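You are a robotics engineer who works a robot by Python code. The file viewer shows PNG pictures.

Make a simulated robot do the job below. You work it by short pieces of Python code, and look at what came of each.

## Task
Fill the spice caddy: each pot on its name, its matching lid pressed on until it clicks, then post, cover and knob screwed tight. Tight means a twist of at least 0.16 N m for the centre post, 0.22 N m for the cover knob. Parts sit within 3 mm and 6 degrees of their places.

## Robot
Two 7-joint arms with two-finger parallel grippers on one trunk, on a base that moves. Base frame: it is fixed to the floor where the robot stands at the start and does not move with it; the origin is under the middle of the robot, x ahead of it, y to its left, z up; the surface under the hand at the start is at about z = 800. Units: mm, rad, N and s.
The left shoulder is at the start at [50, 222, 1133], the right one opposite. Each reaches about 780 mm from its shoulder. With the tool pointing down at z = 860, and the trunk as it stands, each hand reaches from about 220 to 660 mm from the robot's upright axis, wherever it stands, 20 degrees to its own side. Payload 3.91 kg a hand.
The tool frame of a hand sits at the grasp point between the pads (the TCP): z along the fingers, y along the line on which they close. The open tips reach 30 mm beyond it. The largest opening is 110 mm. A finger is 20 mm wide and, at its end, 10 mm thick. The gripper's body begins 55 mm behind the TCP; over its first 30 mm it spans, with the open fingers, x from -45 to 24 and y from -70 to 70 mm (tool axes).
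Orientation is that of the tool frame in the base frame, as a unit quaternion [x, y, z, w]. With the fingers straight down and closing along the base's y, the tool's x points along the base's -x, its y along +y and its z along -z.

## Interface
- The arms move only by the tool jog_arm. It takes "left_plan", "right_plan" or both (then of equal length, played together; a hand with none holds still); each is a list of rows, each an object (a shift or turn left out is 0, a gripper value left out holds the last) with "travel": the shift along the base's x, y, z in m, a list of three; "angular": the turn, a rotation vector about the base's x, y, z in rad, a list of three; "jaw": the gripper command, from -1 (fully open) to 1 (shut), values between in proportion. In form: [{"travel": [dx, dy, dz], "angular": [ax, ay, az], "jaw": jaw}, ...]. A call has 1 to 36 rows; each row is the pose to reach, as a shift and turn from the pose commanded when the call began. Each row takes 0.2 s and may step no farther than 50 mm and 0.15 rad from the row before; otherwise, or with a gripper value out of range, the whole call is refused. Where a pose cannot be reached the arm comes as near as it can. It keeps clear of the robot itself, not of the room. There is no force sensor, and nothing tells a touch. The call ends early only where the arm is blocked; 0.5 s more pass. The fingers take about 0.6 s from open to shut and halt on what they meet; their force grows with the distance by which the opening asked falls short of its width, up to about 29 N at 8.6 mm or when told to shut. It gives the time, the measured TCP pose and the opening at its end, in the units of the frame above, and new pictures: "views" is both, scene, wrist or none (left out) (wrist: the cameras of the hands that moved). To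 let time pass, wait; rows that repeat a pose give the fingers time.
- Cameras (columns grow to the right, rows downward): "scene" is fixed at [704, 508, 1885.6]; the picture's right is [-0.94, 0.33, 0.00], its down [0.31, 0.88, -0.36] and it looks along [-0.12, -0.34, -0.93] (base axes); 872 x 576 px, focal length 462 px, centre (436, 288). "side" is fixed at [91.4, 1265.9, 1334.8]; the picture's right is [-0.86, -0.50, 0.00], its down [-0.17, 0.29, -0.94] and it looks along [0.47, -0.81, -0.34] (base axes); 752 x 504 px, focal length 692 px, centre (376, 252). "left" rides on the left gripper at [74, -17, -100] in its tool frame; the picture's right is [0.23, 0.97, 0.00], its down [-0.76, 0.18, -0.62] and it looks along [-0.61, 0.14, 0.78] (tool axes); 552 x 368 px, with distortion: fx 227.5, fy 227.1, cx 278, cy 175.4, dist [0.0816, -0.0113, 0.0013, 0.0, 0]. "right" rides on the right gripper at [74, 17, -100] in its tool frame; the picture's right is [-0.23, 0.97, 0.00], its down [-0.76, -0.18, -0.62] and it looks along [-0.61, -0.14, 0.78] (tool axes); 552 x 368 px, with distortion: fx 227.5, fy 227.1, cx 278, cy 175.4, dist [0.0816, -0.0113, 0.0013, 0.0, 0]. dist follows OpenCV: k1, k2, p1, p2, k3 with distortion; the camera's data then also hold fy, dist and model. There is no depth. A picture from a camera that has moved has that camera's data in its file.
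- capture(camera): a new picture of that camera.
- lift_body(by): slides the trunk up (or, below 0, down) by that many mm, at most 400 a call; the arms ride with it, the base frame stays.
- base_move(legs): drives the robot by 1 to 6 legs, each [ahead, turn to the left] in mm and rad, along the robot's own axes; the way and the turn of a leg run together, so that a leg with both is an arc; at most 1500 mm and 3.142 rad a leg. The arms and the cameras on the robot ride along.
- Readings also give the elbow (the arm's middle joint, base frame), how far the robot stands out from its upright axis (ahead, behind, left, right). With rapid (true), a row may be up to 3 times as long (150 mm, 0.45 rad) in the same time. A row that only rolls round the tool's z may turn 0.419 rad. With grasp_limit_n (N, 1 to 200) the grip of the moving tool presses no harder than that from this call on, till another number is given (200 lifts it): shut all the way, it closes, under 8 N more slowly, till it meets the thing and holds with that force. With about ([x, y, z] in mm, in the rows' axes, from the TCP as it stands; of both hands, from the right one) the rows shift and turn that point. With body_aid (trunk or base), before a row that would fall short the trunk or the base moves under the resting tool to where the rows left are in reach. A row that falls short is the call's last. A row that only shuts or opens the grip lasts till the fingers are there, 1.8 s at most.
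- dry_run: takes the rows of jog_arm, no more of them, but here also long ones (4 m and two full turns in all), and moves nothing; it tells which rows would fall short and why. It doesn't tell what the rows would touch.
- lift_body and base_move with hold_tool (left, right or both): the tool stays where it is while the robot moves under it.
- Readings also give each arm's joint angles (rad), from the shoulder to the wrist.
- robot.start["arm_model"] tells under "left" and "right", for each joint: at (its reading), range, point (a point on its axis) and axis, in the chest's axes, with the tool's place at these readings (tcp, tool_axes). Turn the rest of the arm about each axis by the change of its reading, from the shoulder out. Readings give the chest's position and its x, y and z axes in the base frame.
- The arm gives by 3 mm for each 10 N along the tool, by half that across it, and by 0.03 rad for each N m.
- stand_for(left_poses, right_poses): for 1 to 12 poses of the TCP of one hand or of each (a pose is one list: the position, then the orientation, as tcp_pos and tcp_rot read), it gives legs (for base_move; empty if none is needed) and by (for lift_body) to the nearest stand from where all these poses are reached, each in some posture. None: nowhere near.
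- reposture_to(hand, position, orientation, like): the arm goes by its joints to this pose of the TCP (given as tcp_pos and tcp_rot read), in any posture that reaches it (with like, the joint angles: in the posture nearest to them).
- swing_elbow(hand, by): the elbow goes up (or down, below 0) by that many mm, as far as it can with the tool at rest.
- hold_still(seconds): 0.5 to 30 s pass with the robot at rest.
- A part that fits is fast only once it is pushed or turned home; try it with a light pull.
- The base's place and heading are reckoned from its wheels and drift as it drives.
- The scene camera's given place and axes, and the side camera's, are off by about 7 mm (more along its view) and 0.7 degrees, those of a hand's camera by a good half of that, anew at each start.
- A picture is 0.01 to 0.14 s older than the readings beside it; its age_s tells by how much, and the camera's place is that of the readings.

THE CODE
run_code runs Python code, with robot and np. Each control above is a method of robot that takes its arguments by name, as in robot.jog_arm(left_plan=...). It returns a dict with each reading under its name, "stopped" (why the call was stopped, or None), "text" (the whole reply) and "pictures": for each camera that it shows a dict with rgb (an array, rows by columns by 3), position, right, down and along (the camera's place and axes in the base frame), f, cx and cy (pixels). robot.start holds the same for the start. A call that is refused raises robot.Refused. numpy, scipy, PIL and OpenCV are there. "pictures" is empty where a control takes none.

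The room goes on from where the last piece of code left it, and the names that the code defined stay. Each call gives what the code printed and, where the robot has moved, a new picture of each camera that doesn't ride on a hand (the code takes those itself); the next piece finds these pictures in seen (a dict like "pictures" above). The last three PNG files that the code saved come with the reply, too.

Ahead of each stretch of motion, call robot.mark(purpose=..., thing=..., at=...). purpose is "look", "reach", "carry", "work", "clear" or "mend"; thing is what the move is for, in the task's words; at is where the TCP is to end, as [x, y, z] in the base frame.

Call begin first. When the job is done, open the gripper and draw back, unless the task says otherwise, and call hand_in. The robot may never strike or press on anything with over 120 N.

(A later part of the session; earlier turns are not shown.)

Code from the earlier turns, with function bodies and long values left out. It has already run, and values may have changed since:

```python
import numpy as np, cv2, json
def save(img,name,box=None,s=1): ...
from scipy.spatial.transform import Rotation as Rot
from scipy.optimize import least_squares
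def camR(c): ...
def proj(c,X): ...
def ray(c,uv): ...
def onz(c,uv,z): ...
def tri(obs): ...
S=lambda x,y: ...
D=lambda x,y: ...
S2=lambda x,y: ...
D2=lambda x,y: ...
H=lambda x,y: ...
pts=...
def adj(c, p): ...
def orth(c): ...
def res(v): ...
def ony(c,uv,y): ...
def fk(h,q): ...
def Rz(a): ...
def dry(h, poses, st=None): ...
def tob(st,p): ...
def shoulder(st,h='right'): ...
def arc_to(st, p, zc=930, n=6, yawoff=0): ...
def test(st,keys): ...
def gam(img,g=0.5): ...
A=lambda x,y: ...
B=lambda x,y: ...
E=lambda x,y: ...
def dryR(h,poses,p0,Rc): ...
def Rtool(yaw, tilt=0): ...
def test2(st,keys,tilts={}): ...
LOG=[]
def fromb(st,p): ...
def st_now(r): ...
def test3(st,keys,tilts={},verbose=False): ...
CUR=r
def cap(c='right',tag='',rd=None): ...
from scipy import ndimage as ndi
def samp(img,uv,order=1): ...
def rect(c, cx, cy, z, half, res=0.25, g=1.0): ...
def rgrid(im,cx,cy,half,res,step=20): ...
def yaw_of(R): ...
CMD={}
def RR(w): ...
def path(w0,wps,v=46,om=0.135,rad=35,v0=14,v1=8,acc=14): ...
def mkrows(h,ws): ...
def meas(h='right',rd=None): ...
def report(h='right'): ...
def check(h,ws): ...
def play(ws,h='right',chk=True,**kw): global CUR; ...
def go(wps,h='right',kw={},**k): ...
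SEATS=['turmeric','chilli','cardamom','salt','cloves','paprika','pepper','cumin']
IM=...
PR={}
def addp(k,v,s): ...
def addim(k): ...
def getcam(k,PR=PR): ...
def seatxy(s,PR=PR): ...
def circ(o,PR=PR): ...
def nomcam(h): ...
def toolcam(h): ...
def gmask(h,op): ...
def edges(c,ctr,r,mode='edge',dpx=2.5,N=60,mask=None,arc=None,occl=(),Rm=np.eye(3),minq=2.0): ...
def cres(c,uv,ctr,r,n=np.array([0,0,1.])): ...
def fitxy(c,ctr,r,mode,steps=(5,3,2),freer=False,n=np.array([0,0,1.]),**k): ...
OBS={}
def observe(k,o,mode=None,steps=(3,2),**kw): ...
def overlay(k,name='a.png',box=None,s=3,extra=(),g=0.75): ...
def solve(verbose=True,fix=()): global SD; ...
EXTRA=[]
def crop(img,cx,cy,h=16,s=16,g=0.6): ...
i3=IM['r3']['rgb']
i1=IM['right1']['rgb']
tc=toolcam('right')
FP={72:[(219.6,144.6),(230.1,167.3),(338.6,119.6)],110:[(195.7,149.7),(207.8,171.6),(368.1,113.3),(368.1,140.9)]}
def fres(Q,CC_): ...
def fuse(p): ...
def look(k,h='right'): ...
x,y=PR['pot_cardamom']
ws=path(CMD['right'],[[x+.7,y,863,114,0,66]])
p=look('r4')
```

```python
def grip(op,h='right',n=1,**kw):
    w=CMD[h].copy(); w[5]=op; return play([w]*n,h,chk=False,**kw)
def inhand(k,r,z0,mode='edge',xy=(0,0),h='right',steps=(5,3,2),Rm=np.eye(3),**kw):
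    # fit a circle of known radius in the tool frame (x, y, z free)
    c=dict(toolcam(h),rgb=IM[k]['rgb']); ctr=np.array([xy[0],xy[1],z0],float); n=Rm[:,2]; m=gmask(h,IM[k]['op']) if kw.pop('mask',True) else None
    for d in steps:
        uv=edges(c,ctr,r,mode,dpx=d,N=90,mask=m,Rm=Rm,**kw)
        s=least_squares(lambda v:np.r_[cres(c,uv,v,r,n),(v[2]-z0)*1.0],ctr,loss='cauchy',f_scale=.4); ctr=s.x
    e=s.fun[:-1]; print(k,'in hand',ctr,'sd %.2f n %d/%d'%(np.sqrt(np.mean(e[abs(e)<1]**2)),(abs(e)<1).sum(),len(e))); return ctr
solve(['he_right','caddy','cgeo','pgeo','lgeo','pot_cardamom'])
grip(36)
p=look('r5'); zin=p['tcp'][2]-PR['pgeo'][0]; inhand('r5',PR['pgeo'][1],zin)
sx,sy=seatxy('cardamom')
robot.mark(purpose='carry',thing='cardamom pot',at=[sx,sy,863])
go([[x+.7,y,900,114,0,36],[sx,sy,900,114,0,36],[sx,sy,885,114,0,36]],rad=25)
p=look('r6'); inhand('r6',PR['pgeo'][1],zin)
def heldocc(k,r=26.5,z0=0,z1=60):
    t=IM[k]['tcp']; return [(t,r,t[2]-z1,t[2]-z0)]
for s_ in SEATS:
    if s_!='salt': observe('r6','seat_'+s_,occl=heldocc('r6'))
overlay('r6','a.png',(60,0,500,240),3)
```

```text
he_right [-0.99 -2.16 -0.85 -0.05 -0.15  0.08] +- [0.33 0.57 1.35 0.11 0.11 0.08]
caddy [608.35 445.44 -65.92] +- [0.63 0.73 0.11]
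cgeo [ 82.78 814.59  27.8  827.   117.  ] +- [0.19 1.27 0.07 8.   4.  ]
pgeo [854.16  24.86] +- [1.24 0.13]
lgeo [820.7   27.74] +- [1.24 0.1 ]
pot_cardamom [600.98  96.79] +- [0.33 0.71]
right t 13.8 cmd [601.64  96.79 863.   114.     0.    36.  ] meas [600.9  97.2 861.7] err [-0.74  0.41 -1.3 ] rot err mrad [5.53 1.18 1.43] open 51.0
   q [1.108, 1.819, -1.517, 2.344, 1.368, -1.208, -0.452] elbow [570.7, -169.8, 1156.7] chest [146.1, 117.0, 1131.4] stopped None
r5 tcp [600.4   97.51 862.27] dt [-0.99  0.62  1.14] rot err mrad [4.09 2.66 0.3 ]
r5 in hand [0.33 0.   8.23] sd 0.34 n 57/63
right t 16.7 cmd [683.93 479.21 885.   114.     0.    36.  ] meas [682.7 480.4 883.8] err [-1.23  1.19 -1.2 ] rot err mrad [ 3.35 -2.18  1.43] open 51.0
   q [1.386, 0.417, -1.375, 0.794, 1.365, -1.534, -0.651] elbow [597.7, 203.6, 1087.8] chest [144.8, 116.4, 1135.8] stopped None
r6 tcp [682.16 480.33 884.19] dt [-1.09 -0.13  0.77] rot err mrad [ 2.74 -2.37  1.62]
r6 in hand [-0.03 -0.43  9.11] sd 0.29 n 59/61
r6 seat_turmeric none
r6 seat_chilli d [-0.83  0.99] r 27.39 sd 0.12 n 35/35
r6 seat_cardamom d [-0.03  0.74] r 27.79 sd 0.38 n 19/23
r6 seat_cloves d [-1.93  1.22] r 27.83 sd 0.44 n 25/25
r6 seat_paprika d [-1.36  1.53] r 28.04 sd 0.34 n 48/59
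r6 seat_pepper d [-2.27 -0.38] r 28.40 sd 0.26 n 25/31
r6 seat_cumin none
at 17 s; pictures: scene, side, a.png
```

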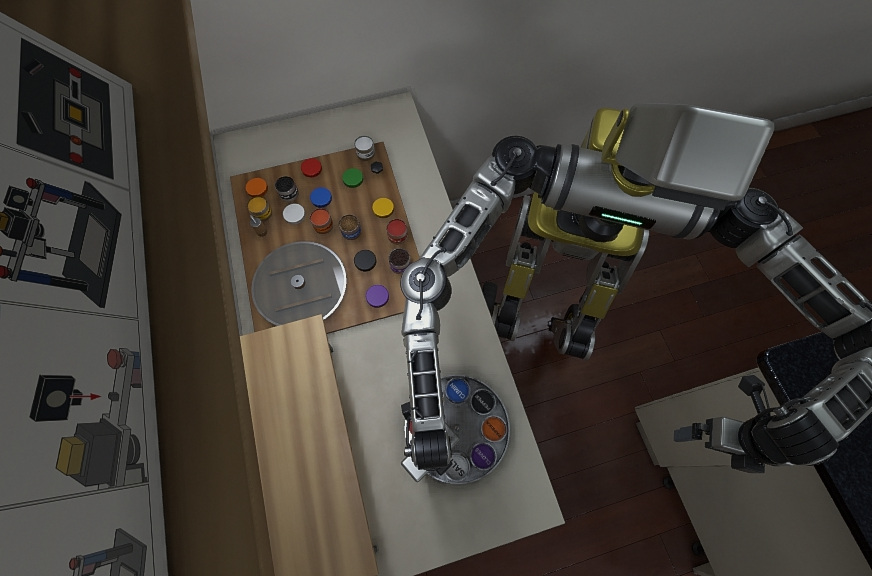

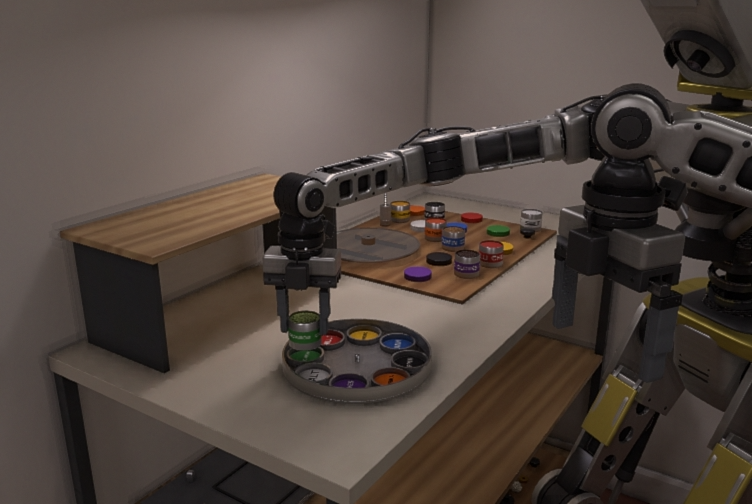

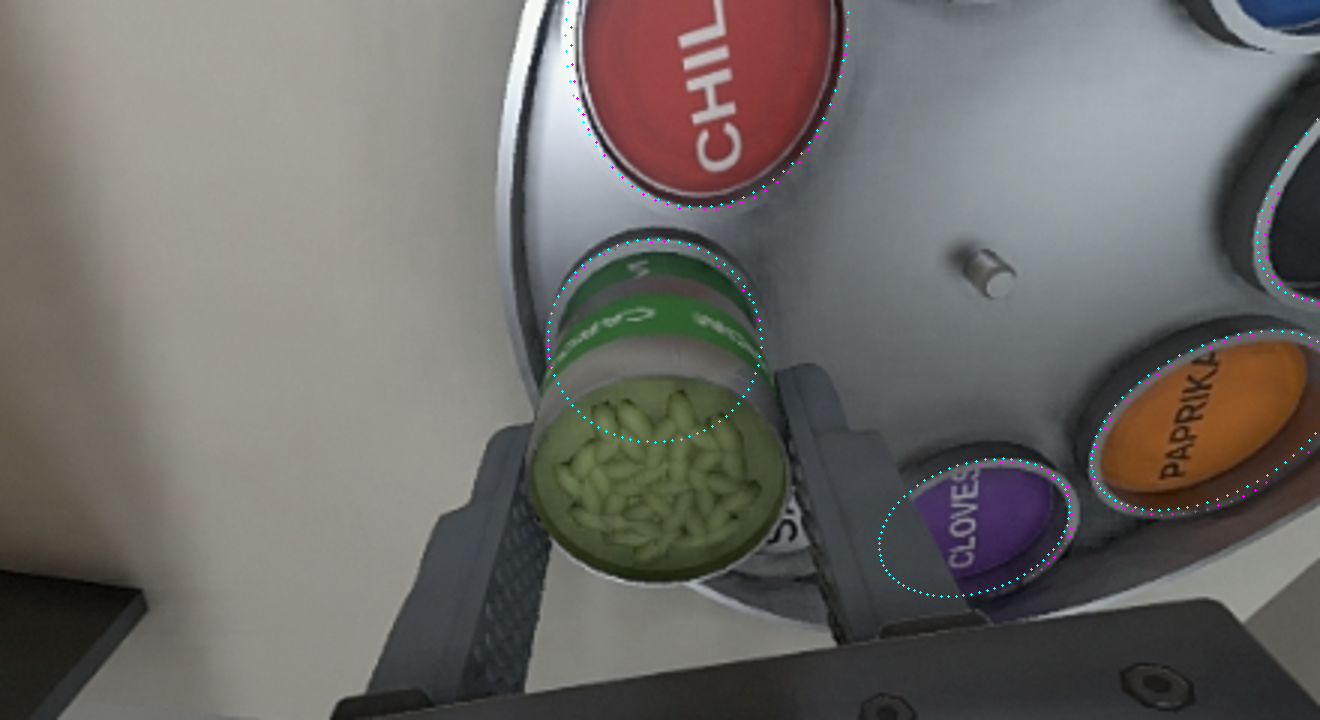

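```python
def edges(c,ctr,r,mode='edge',dpx=2.5,N=60,mask=None,arc=None,occl=(),Rm=np.eye(3),minq=2.0,wmm=2.8):
    ang=np.linspace(0,2*np.pi,N,endpoint=False) if arc is None else np.radians(np.linspace(arc[0],arc[1],N))
    def pt(a,rr): return ctr+np.c_[rr*np.cos(a),rr*np.sin(a),0*a]@Rm.T
    X=pt(ang,r); ok=((X-c['position'])@c['along'])>20
    u=proj(c,X); tg=proj(c,pt(ang+0.01,r))-u; tg/=np.linalg.norm(tg,axis=1,keepdims=True); nr=np.c_[tg[:,1],-tg[:,0]]
    sc_=np.sum(nr*(proj(c,pt(ang,r+.5))-u),1)*2; nr*=np.sign(sc_)[:,None]; sc_=np.abs(sc_)
    ss=np.arange(-dpx-7,dpx+7.01,0.2); Hh,Ww=c['rgb'].shape[:2]
    ok&=(u[:,0]>6)&(u[:,0]<Ww-6)&(u[:,1]>6)&(u[:,1]<Hh-6)
    if mask is not None: ok&=mask[np.clip(u[:,1].astype(int),0,Hh-1),np.clip(u[:,0].astype(int),0,Ww-1)]==0
    for (oc,orr,z0,z1) in occl:
        for z in np.linspace(z0,z1,12):
            t=(z-X[:,2])/(c['position'][2]-X[:,2]); Y=X+(c['position']-X)*t[:,None]
            ok&=~((t>0)&(np.linalg.norm(Y[:,:2]-oc[:2],axis=1)<orr))
    if ok.sum()==0: return np.zeros((0,2))
    u,nr,tg,sc_=u[ok],nr[ok],tg[ok],sc_[ok]
    pf=np.mean([samp(c['rgb'],u[:,None]+nr[:,None]*ss[None,:,None]+tg[:,None]*w) for w in(-1,0,1)],0)
    g1=ndi.gaussian_filter1d(pf.mean(2),2.5,axis=1,order=1)*5
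    if mode=='ridge':
        sc=np.zeros_like(g1)
        for i in range(len(u)):
            hw=max(0.9,sc_[i]*wmm/2); a=np.interp(ss-hw,ss,g1[i]); b=-np.interp(ss+hw,ss,g1[i]); sc[i]=np.sqrt(np.maximum(a,0)*np.maximum(b,0))
    elif mode=='edge': sc=np.linalg.norm(ndi.gaussian_filter1d(pf,2.5,axis=1,order=1),axis=2)*5
    elif mode=='dark': sc=-g1
    elif mode=='bright': sc=g1
    win=np.abs(ss)<=dpx+1e-6; sw=sc[:,win]; j=sw.argmax(1); q=sw.max(1); g=(j>0)&(j<win.sum()-1)&(q>minq)
    return (u+nr*ss[win][j][:,None])[g]
for s_ in SEATS:
    if s_!='salt': observe('r6','seat_'+s_,occl=heldocc('r6',27.5))
solve(['he_right','caddy','cgeo','pgeo','lgeo','n_r6']); print(PR['n_r6'])
c=getcam('r6'); a=np.r_[seatxy('chilli')]; b=seatxy('cardamom'); zr=PR['cgeo'][1]
save(np.hstack([rgrid(rect(c,a[0],a[1]+10,zr,40,0.1,.8),a[0],a[1]+10,40,.1,5),rgrid(rect(c,b[0],b[1]-10,zr,40,0.1,.8),b[0],b[1]-10,40,.1,5)]),'a.png'); print(a,b)
for mode,r0 in(('bright',26.4),('dark',29.2)):
    for s_ in('chilli','paprika'):
        f=fitxy(c,circ('seat_'+s_)[0],r0,mode,steps=(1.5,1.2),freer=True); print(s_,mode,f['ctr']-circ('seat_'+s_)[0],f['r'],f['sd'],f['n'])
```

```text
r6 seat_turmeric none
r6 seat_chilli d [-0.86  0.98] r 28.18 sd 0.27 n 34/34
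r6 seat_cardamom d [-0.92  1.09] r 27.83 sd 0.16 n 26/26
r6 seat_cloves d [-2.02  1.19] r 27.83 sd 0.12 n 25/25
r6 seat_paprika d [-1.91  1.1 ] r 28.13 sd 0.12 n 55/57
r6 seat_pepper d [-1.78  0.72] r 28.10 sd 0.11 n 33/33
r6 seat_cumin none
he_right [-0.89 -2.17 -1.81 -0.06 -0.18  0.05] +- [0.27 0.53 1.16 0.08 0.08 0.07]
caddy [607.78 445.26 -65.82] +- [0.32 0.54 0.07]
cgeo [ 82.71 815.81  27.85 827.   117.  ] +- [0.13 1.09 0.05 8.   4.  ]
pgeo [854.9   24.88] +- [1.16 0.11]
lgeo [821.33  27.79] +- [1.17 0.09]
[ 0.03 -0.62  0.19  0.02 -0.02  0.01]
[685.09 415.86] [683.24 479.14]
chilli bright [ 0.02 -0.02  0.  ] 26.60602460002984 0.09213992848740735 35
paprika bright [-0.01  0.01  0.  ] 26.563171567348768 0.11638894675056556 53
chilli dark [-0.02 -0.    0.  ] 29.360043077335177 0.23441771836505604 24
paprika dark [-0.02  0.03  0.  ] 29.34720584414117 0.11237671814289596 60
at 17 s; pictures: a.png
```

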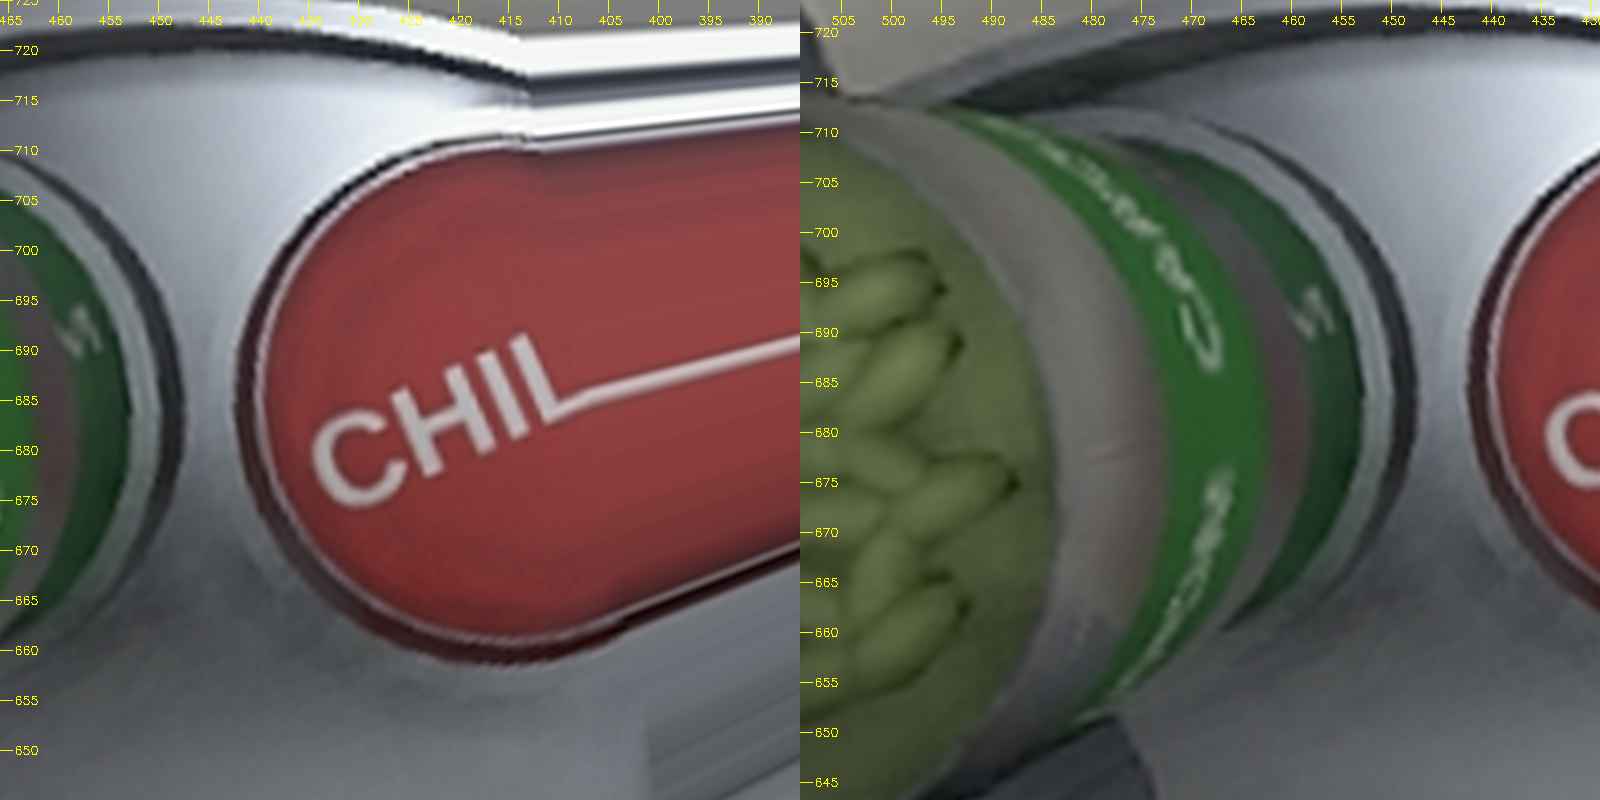

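```python
def toolpose(k):
    c=getcam(k); tc=toolcam(IM[k]['cam']); Rt=camR(c).T@camR(tc); return c['position']-Rt@tc['position'],Rt
def shiftpx(k1,k2,ctr,r):
    tc=toolcam('right'); a=np.linspace(0,6.28,40); m=np.zeros((368,552),np.uint8)
    cv2.fillConvexPoly(m,proj(tc,np.array(ctr)+np.c_[r*np.cos(a),r*np.sin(a),0*a]).astype(np.int32),255)
    g=lambda k:(lambda x:x-cv2.GaussianBlur(x,(0,0),4))(cv2.cvtColor(IM[k]['rgb'],cv2.COLOR_RGB2GRAY).astype(np.float32))
    cc,W=cv2.findTransformECC(g(k1),g(k2),np.eye(2,3,dtype=np.float32),cv2.MOTION_TRANSLATION,(3,50,1e-5),m,1); return cc,W[:,2]
print('slip px',shiftpx('r5','r6',[0,0,9],22), shiftpx('r4','r5',[0,0,9],20))
t5,R5=toolpose('r5'); t4,R4=toolpose('r4'); print(t4,t5,PR['pot_cardamom'])
i5=inhand('r5',PR['pgeo'][1],t5[2]-PR['pgeo'][0]); i6=inhand('r6',PR['pgeo'][1],t5[2]-PR['pgeo'][0])
bot=np.array([(i5[0]+i6[0])/2,0,i5[2]])+R5.T@[0,0,-47]
t,Rt=toolpose('r6'); d=seatxy('cardamom')-(t+Rt@bot)[:2]; print('bot',bot,'world',t+Rt@bot,'d',d)
w=CMD['right'].copy(); w[:2]+=d; w[2]=875.5
go([w],v=14,v0=8,v1=5)
p=look('r7')
for s_ in ('chilli','cardamom','cloves','paprika','pepper'): observe('r7','seat_'+s_,occl=heldocc('r7',27.5))
def solve1(k):
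    solve(False,fix=[q for q in PR if q!='n_'+k]); print('pose corr',PR['n_'+k])
solve(['caddy','cgeo']); t,Rt=toolpose('r7'); print('world',t+Rt@bot,'d',seatxy('cardamom')-(t+Rt@bot)[:2])
overlay('r7','a.png',(200,40,370,210),7,extra=[(t+Rt@bot,25.6)])
```

```text
slip px (0.9011240335354637, array([ 0.42, -0.28], dtype=float32)) (0.9325588331318647, array([0.2 , 0.48], dtype=float32))
[600.31  98.01 861.93] [600.4   97.51 862.27] [601.09  96.37]
r5 in hand [0.86 0.14 7.51] sd 0.34 n 57/64
r6 in hand [ 0.47 -0.28  8.45] sd 0.28 n 58/61
bot [ 0.89 -0.04 54.51] world [682.78 479.27 829.11] d [ 0.46 -0.13]
right t 17.6 cmd [684.39 479.08 875.5  114.     0.    36.  ] meas [683.6 479.3 875.4] err [-0.79  0.22 -0.1 ] rot err mrad [ 0.59 -2.77  1.43] open 51.0
   q [1.372, 0.41, -1.375, 0.777, 1.36, -1.518, -0.661] elbow [595.6, 206.8, 1080.7] chest [144.8, 116.5, 1135.8] stopped None
r7 tcp [683.48 479.94 875.08] dt [-0.24  1.27 -0.63] rot err mrad [ 1.55 -3.55 -0.04]
r7 seat_chilli d [0.17 0.28] r 28.01 sd 0.28 n 32/32
r7 seat_cardamom d [0.33 0.31] r 27.85 sd 0.21 n 27/27
r7 seat_cloves d [0.05 0.49] r 27.86 sd 0.16 n 26/26
r7 seat_paprika d [0.09 0.62] r 27.94 sd 0.23 n 57/58
r7 seat_pepper d [-0.06  0.63] r 27.87 sd 0.09 n 29/29
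caddy [607.9  445.45 -65.84] +- [0.27 0.51 0.07]
cgeo [ 82.72 815.86  27.88 827.   117.  ] +- [0.12 1.06 0.04 8.   4.  ]
world [683.91 479.02 820.39] d [-0.54  0.28]
at 18 s; pictures: scene, side, a.png
```

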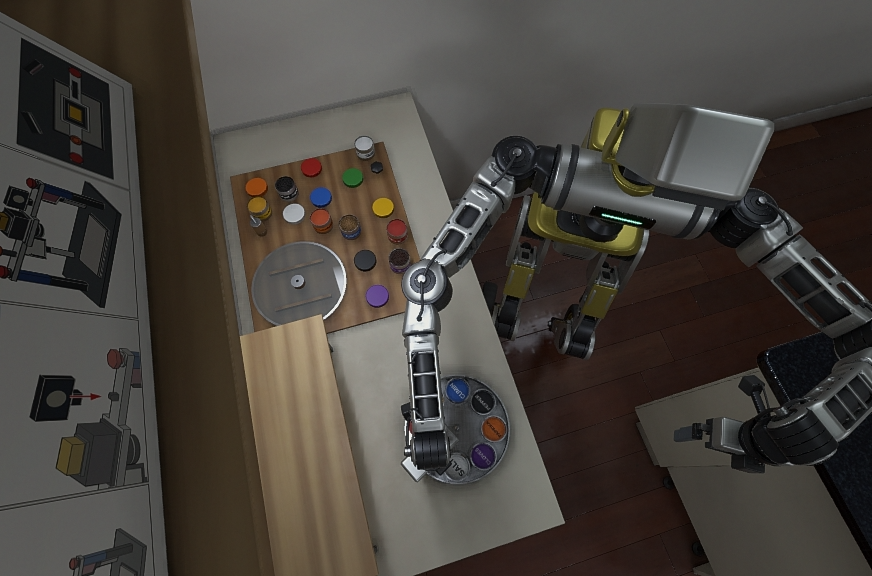

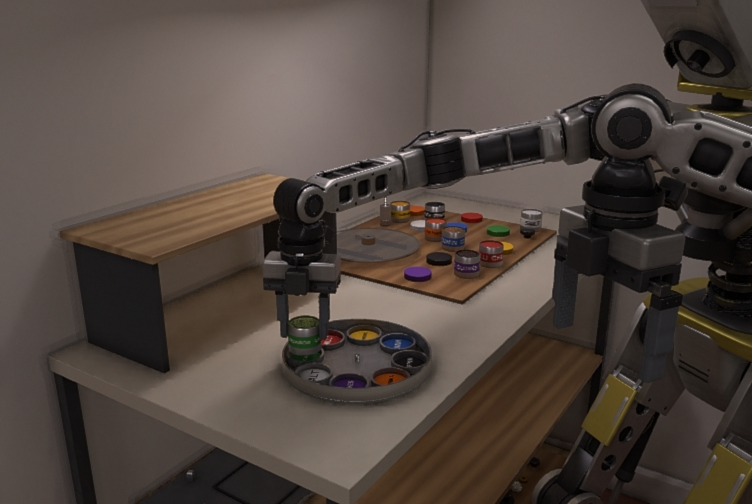

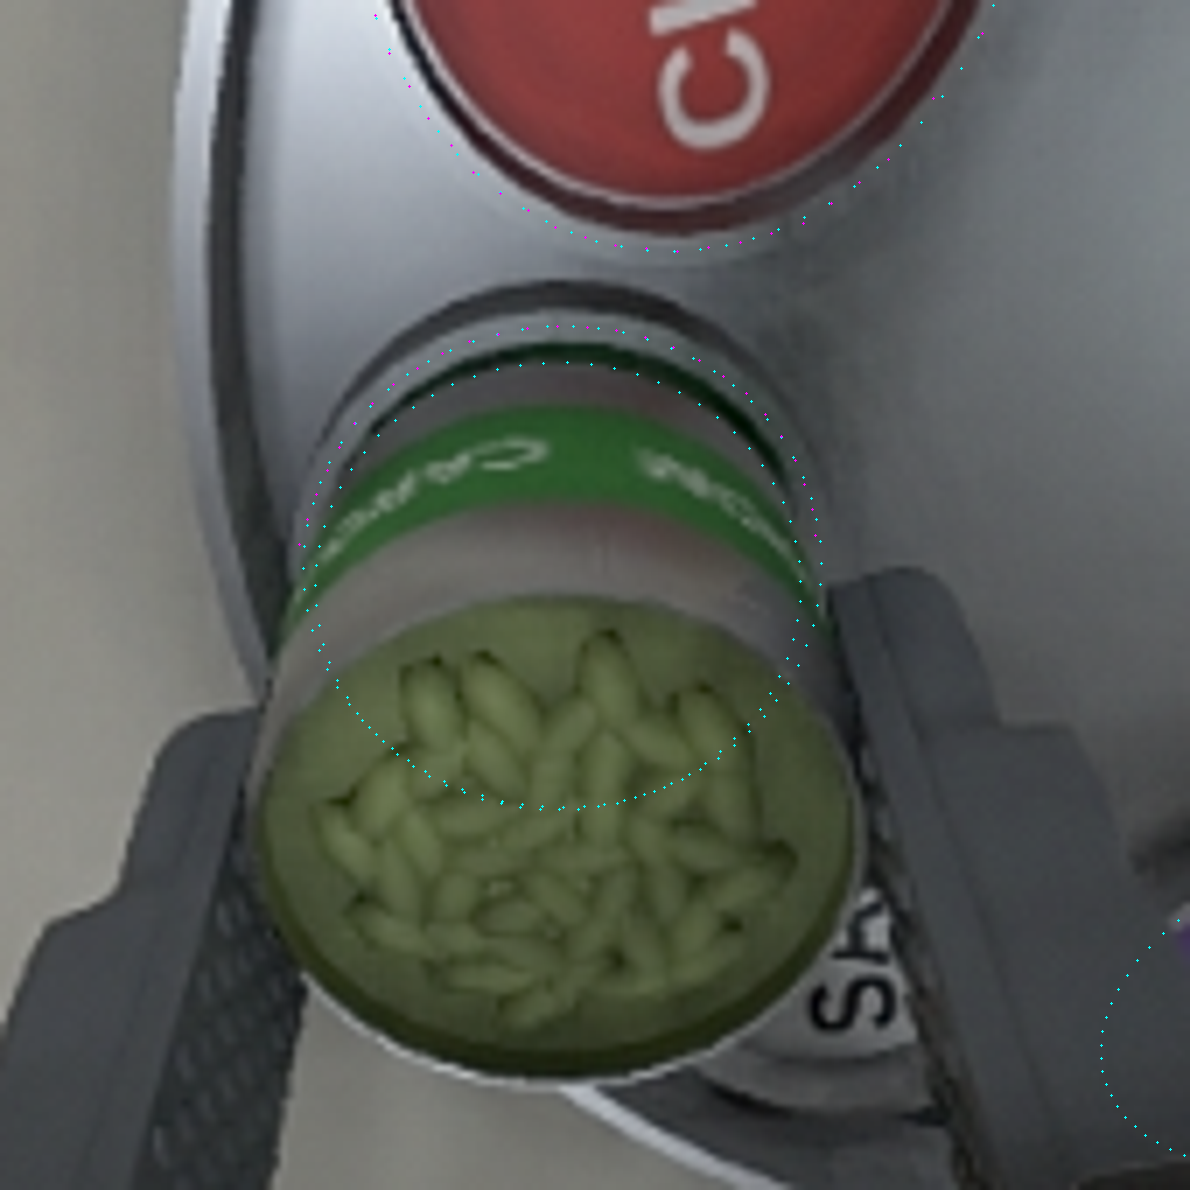

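```python
w=CMD['right'].copy(); w[:2]+=[-0.4,0.2]; w[2]=859.5
go([w],v=8,v0=5,v1=4)
p=look('r8')
for s_ in ('chilli','cardamom','cloves','paprika','pepper'): observe('r8','seat_'+s_,occl=heldocc('r8',27.5))
solve1('r8'); t,Rt=toolpose('r8'); print('world',t+Rt@bot,'d',seatxy('cardamom')-(t+Rt@bot)[:2]); print('slip px',shiftpx('r7','r8',[0,0,9],22))
overlay('r8','a.png',(200,40,370,210),7,extra=[(t+Rt@bot,25.6)])
```

```text
right t 18.7 cmd [683.99 479.28 859.5  114.     0.    36.  ] meas [684.  480.5 858.5] err [ 0.01  1.22 -1.  ] rot err mrad [ 0.59 -2.77  1.43] open 51.0
   q [1.344, 0.394, -1.375, 0.749, 1.349, -1.489, -0.674] elbow [588.9, 205.1, 1075.6] chest [144.7, 116.4, 1135.8] stopped None
r8 tcp [683.22 480.66 858.22] dt [-1.56  0.31 -0.56] rot err mrad [ 2.43 -3.    3.4 ]
r8 seat_chilli d [0.5  0.43] r 27.94 sd 0.28 n 29/30
r8 seat_cardamom d [0.45 0.34] r 27.88 sd 0.21 n 20/20
r8 seat_cloves d [-0.03  0.26] r 27.88 sd 0.16 n 18/18
r8 seat_paprika d [0.17 0.1 ] r 27.96 sd 0.16 n 52/52
r8 seat_pepper d [0.42 0.04] r 27.88 sd 0.08 n 21/21
pose corr [ 0.5  -0.26  0.09  0.02 -0.03  0.07]
world [683.36 479.72 803.45] d [ 0.01 -0.42]
slip px (0.9820366210202945, array([0.02, 0.01], dtype=float32))
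at 19 s; pictures: scene, side, a.png
```

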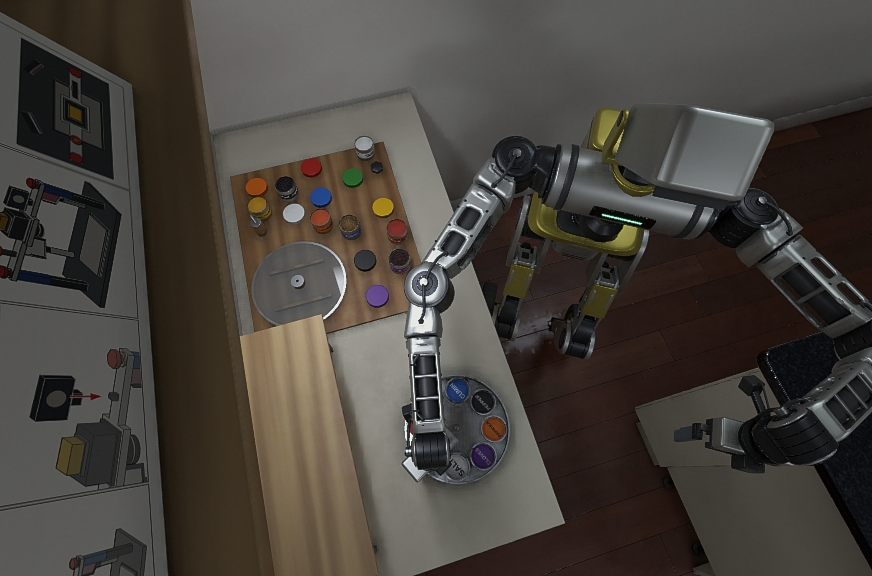

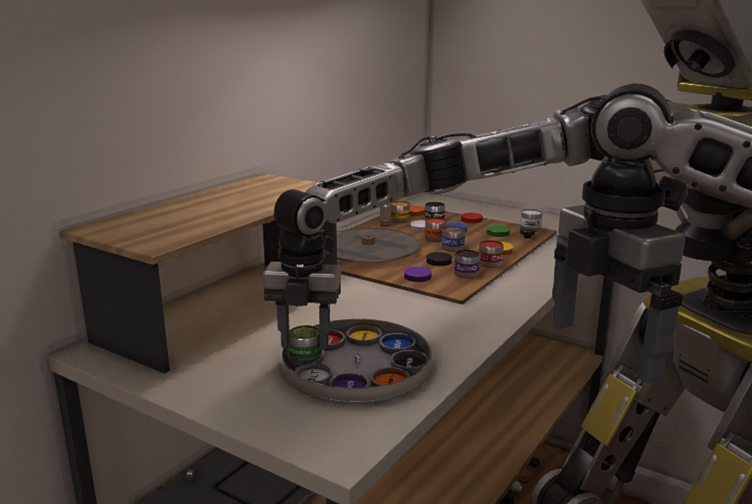

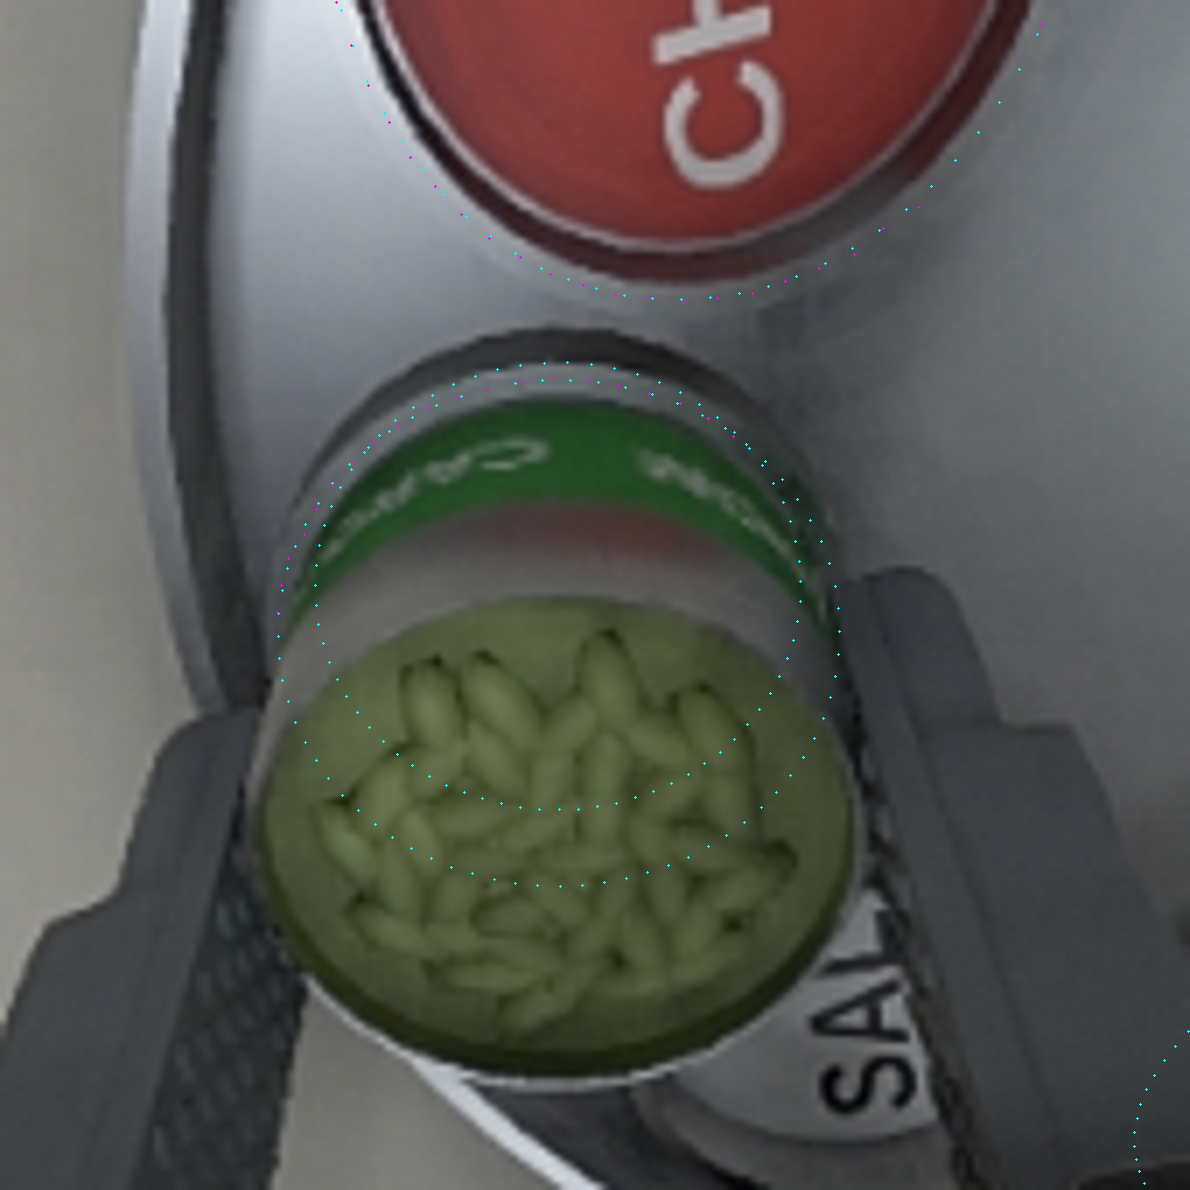

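```python
def fitz(k,ctr,r,mode,arc=None,steps=(3,2),N=60,**kw):
    c=getcam(k); ctr=np.array(ctr,float); m=gmask(IM[k]['cam'],IM[k]['op']) if IM[k]['cam'] in('left','right') else None
    for d in steps:
        uv=edges(c,ctr,r,mode,dpx=d,mask=m,arc=arc,N=N,**kw)
        if len(uv)<5: return None
        s=least_squares(lambda v:cres(c,uv,np.r_[ctr[:2],v[0]],r),[ctr[2]],loss='cauchy',f_scale=.4); ctr[2]=s.x[0]
    return round(ctr[2],2),round(float(np.median(abs(s.fun))),2),len(uv)
for k in('r6','r7','r8'):
    for s_ in('paprika','pepper','cardamom'):
        xy=seatxy(s_); az=np.degrees(np.arctan2(*(IM[k]['position'][:2]-xy)[::-1]))
        print(k,s_,fitz(k,np.r_[xy,805],29.4,'bright',arc=(az-40,az+40),N=30))
for k in('r2','r6','r7','r8','right1'):
    observe(k,'rim',N=200,steps=(4,2),occl=heldocc(k,27.5) if k in('r6','r7','r8') else (),minq=4)
observe('side0','rim',N=200,steps=(2.5,1.5)); observe('scene0','rim',N=200,steps=(2,1.5))
solve(['caddy','cgeo','pgeo','lgeo','he_right'])
overlay('r8','a.png',(140,0,552,240),3); overlay('side0','b.png',(270,305,445,415),7)
```

```text
r6 paprika (np.float64(805.93), 0.03, 12)
r6 pepper (np.float64(804.31), 0.68, 6)
r6 cardamom (np.float64(806.88), 0.01, 30)
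r7 paprika (np.float64(802.11), 0.36, 27)
r7 pepper (np.float64(804.6), 1.44, 7)
r7 cardamom (np.float64(806.48), 0.0, 30)
r8 paprika (np.float64(805.86), 0.18, 17)
r8 pepper None
r8 cardamom (np.float64(806.62), 0.01, 30)
r2 rim d [-0.8  -0.56] r 114.59 sd 0.16 n 88/92
r6 rim d [-0.98 -1.37] r 115.70 sd 0.28 n 27/28
r7 rim d [-0.09 -3.06] r 117.00 sd 0.19 n 14/14
r8 rim none
right1 rim d [-0.58 -0.93] r 114.35 sd 0.20 n 97/99
side0 rim d [ 0.67 -0.3 ] r 117.32 sd 0.29 n 165/174
scene0 rim d [0.38 0.19] r 115.26 sd 0.19 n 170/172
he_right [-0.5  -2.24 -2.48 -0.11 -0.3   0.01] +- [0.22 0.5  1.08 0.06 0.06 0.06]
caddy [607.95 445.27 -65.83] +- [0.24 0.49 0.06]
cgeo [ 82.75 816.14  27.9  827.54 115.21] +- [0.11 1.02 0.04 1.03 0.17]
pgeo [855.06  24.96] +- [1.12 0.11]
lgeo [821.73  27.86] +- [1.12 0.08]
at 19 s; pictures: a.png, b.png
```

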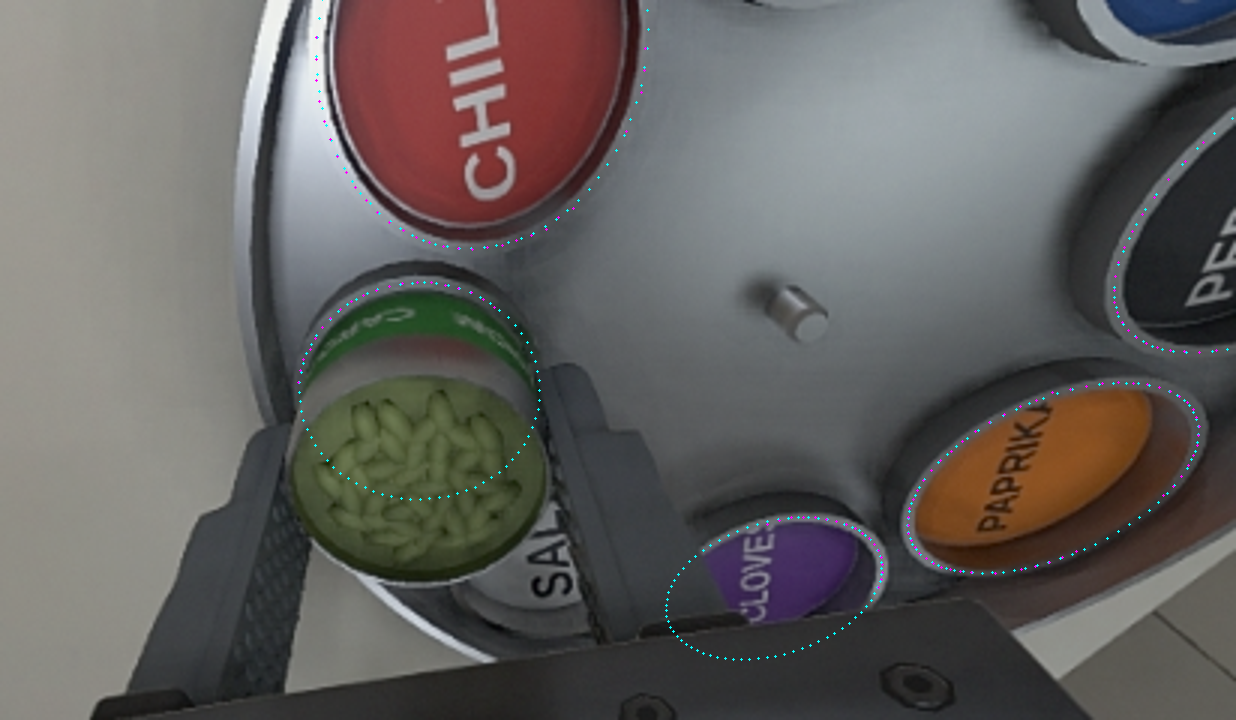

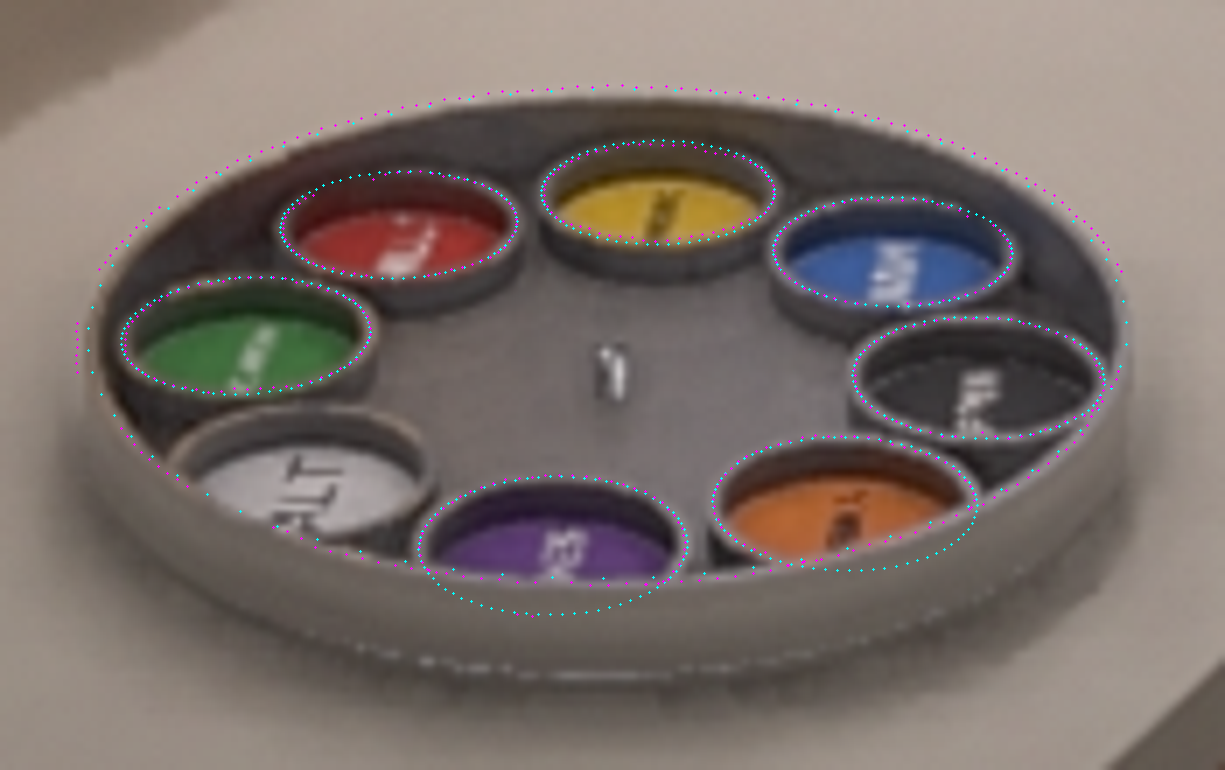

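```python
for k in list(OBS):
    if k[1]=='rim': OBS.pop(k)
solve(['caddy','cgeo','pgeo','lgeo','he_right'])
robot.mark(purpose='clear',thing='cardamom pot',at=[684,479,900])
grip(62)
p=look('r9'); print('slip px',shiftpx('r8','r9',[0,0,9],22))
for s_ in ('chilli','cardamom','cloves','paprika','pepper'): observe('r9','seat_'+s_,occl=heldocc('r9',27.5))
solve1('r9'); print(toolpose('r8')[0],toolpose('r9')[0]); inhand('r8',PR['pgeo'][1],8); inhand('r9',PR['pgeo'][1],8)
overlay('r9','a.png',(200,40,370,210),7)
```

```text
he_right [-0.88 -2.3  -1.74 -0.1  -0.18  0.07] +- [0.23 0.5  1.11 0.06 0.07 0.06]
caddy [607.97 445.55 -65.84] +- [0.24 0.5  0.06]
cgeo [ 82.73 815.84  27.9  827.   117.  ] +- [0.12 1.04 0.04 8.   4.  ]
pgeo [854.81  24.89] +- [1.14 0.11]
lgeo [821.16  27.8 ] +- [1.15 0.08]
right t 19.2 cmd [683.99 479.28 859.5  114.     0.    62.  ] meas [684.2 480.6 858.7] err [ 0.21  1.32 -0.8 ] rot err mrad [ 0.59 -2.77  1.43] open 61.7
   q [1.346, 0.394, -1.375, 0.749, 1.349, -1.489, -0.674] elbow [588.9, 205.1, 1075.6] chest [144.7, 116.4, 1135.8] stopped None
r9 tcp [683.38 480.71 858.37] dt [-1.63  0.23 -0.65] rot err mrad [ 2.56 -3.16  3.28]
slip px (0.9378008535830233, array([-0.14, -0.72], dtype=float32))
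r9 seat_chilli d [0.44 0.3 ] r 27.91 sd 0.28 n 28/29
r9 seat_cardamom d [0.45 0.2 ] r 27.90 sd 0.20 n 20/20
r9 seat_cloves d [0.24 0.14] r 27.90 sd 0.06 n 15/15
r9 seat_paprika d [0.36 0.07] r 27.93 sd 0.16 n 53/53
r9 seat_pepper d [0.53 0.07] r 27.90 sd 0.10 n 21/21
pose corr [ 0.47 -0.1  -0.01  0.01 -0.01  0.04]
[682.93 480.46 858.  ] [682.97 480.53 858.31]
r8 in hand [ 0.33 -0.31  8.62] sd 0.29 n 63/64
r9 in hand [ 0.63 -0.35  8.97] sd 0.29 n 74/80
at 19 s; pictures: scene, side, a.png
```

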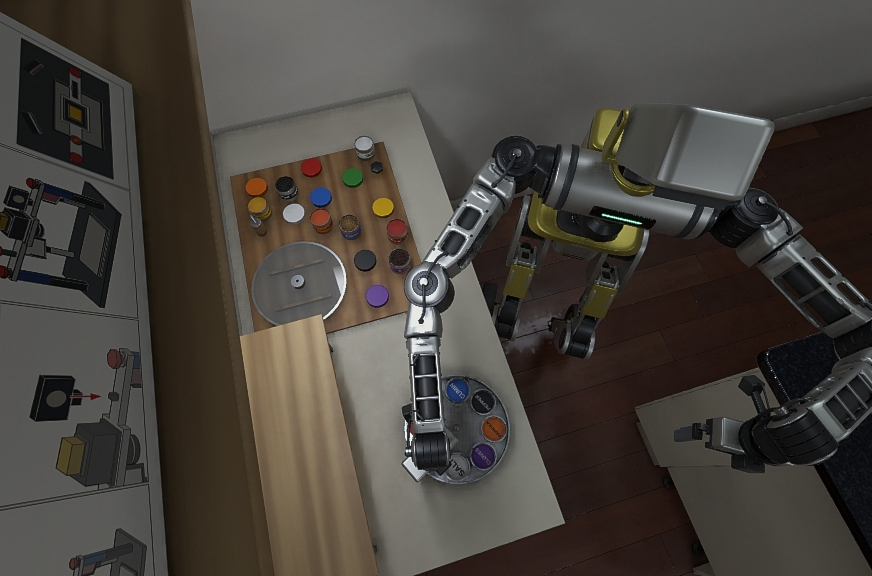

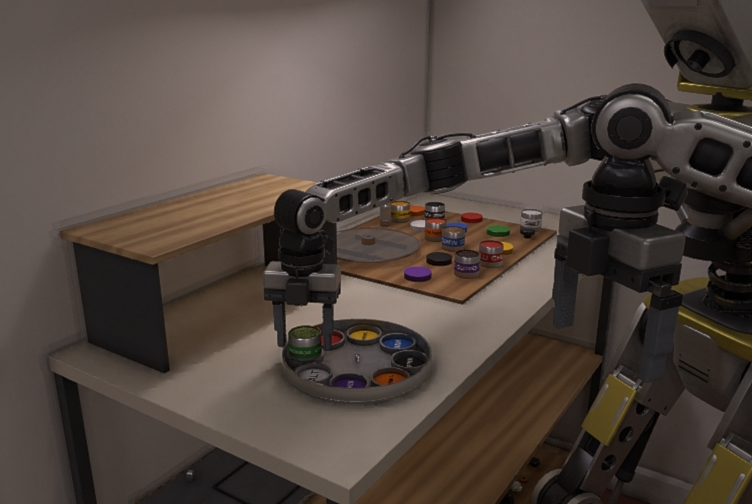

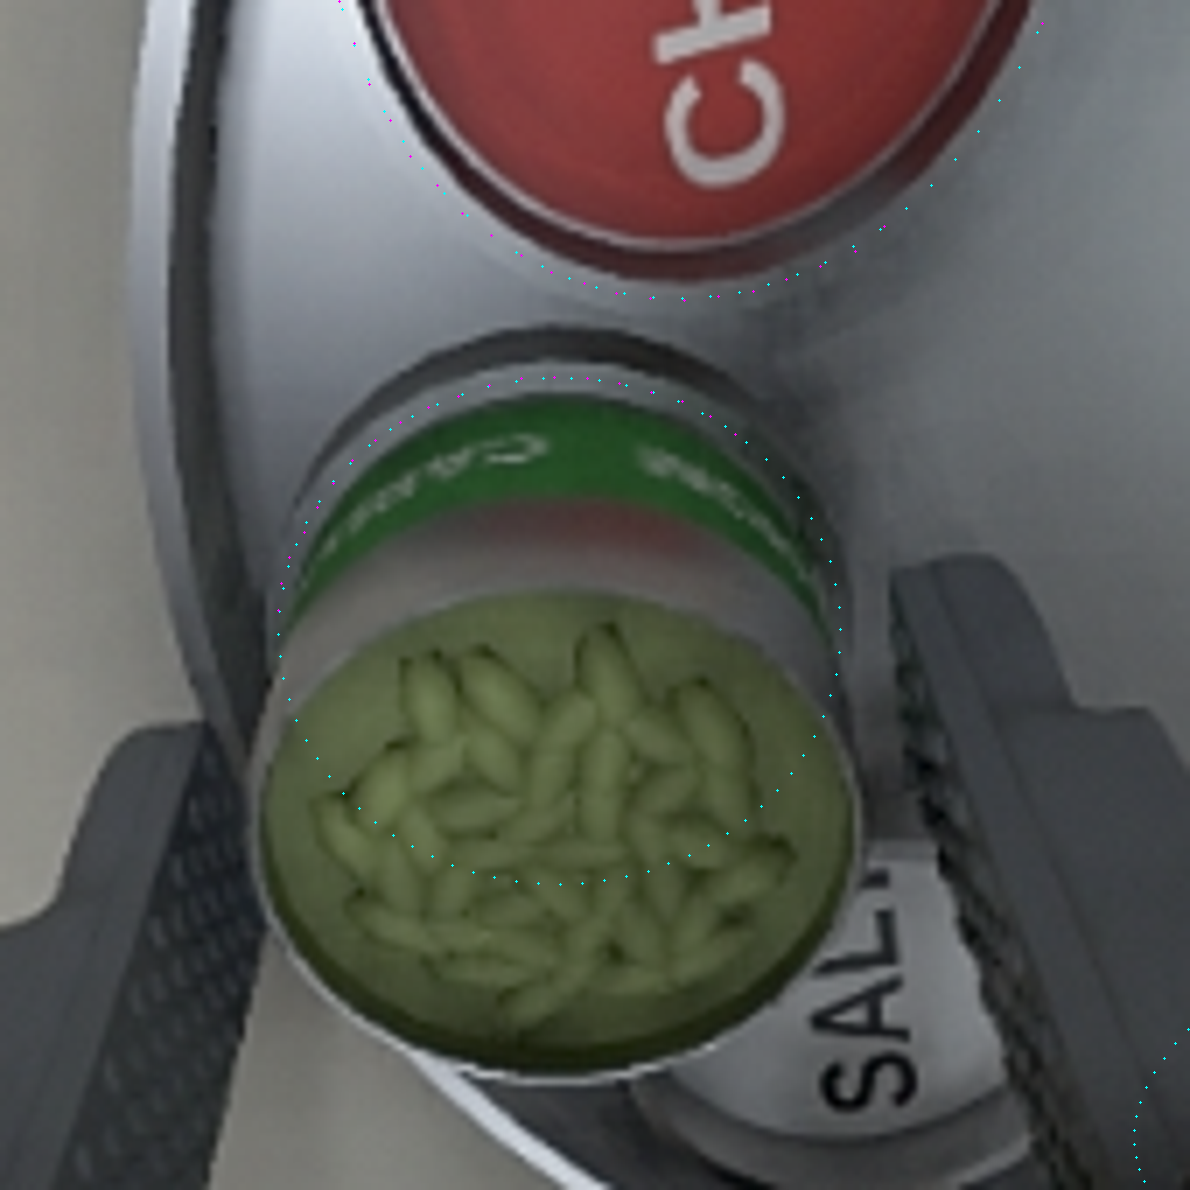

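```python
addp('igeo',[849.5],[3]); addp('in_cardamom',seatxy('cardamom'),1.5)
observe('r9','in_cardamom',steps=(3,2))
for k in('r6','r8'):
    xy=seatxy('paprika'); az=np.degrees(np.arctan2(*(IM[k]['position'][:2]-xy)[::-1]))
    for r_ in(25.6,26.55): print(k,r_,fitz(k,np.r_[xy,806],r_,'dark',arc=(az+130,az+230),N=30))
    xy=seatxy('chilli'); f=fitxy(getcam(k),np.r_[xy,806],25.5,'bright',steps=(1.5,1.2),freer=True); print('chilli disc',f['ctr'][:2]-xy,f['r'],f['sd'])
# the held pot's near-side edges, unrolled: rows = tool z, columns = angle
def unroll(k,ctr,r,z0=0,z1=70,Rm=np.eye(3)):
    tc=toolcam('right'); a=np.radians(np.linspace(-60,85,580)); zz=np.linspace(z0,z1,int((z1-z0)*10)); Aa,Z=np.meshgrid(a,zz)
    X=np.c_[ctr[0]+r*np.cos(Aa.ravel()),ctr[1]+r*np.sin(Aa.ravel()),Z.ravel()]
    im=np.ascontiguousarray(gam(np.clip(samp(IM[k]['rgb'],proj(tc,X),3),0,255).reshape(Z.shape+(3,)),.7))
    for z in range(z0,z1,5): cv2.line(im,(0,(z-z0)*10),(580,(z-z0)*10),(255,255,0),1) if z%10==0 else None; cv2.putText(im,str(z),(2,(z-z0)*10+4),0,.4,(255,255,0),1)
    return im
save(np.hstack([unroll('r5',[.5,-.2],25.6),unroll('r7',[.5,-.2],25.6)]),'a.png')
c=getcam('side0'); xy=PR['pot_cardamom']
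overlay('side0','b.png',(430,250,500,305),16,extra=[(np.r_[xy,z],25.6) for z in(854.8,810.8)])
```

```text
r9 in_cardamom d [0.2  0.63] r 24.86 sd 0.22 n 48/53
r6 25.6 (np.float64(806.82), 0.02, 30)
r6 26.55 (np.float64(805.9), 0.01, 30)
chilli disc [ 0.06 -0.12] 25.783730355754724 0.10376654368421764
r8 25.6 (np.float64(806.74), 0.01, 30)
r8 26.55 (np.float64(805.95), 0.02, 30)
chilli disc [ 0.07 -0.07] 25.815705423168 0.09983582416416552
at 19 s; pictures: a.png, b.png
```

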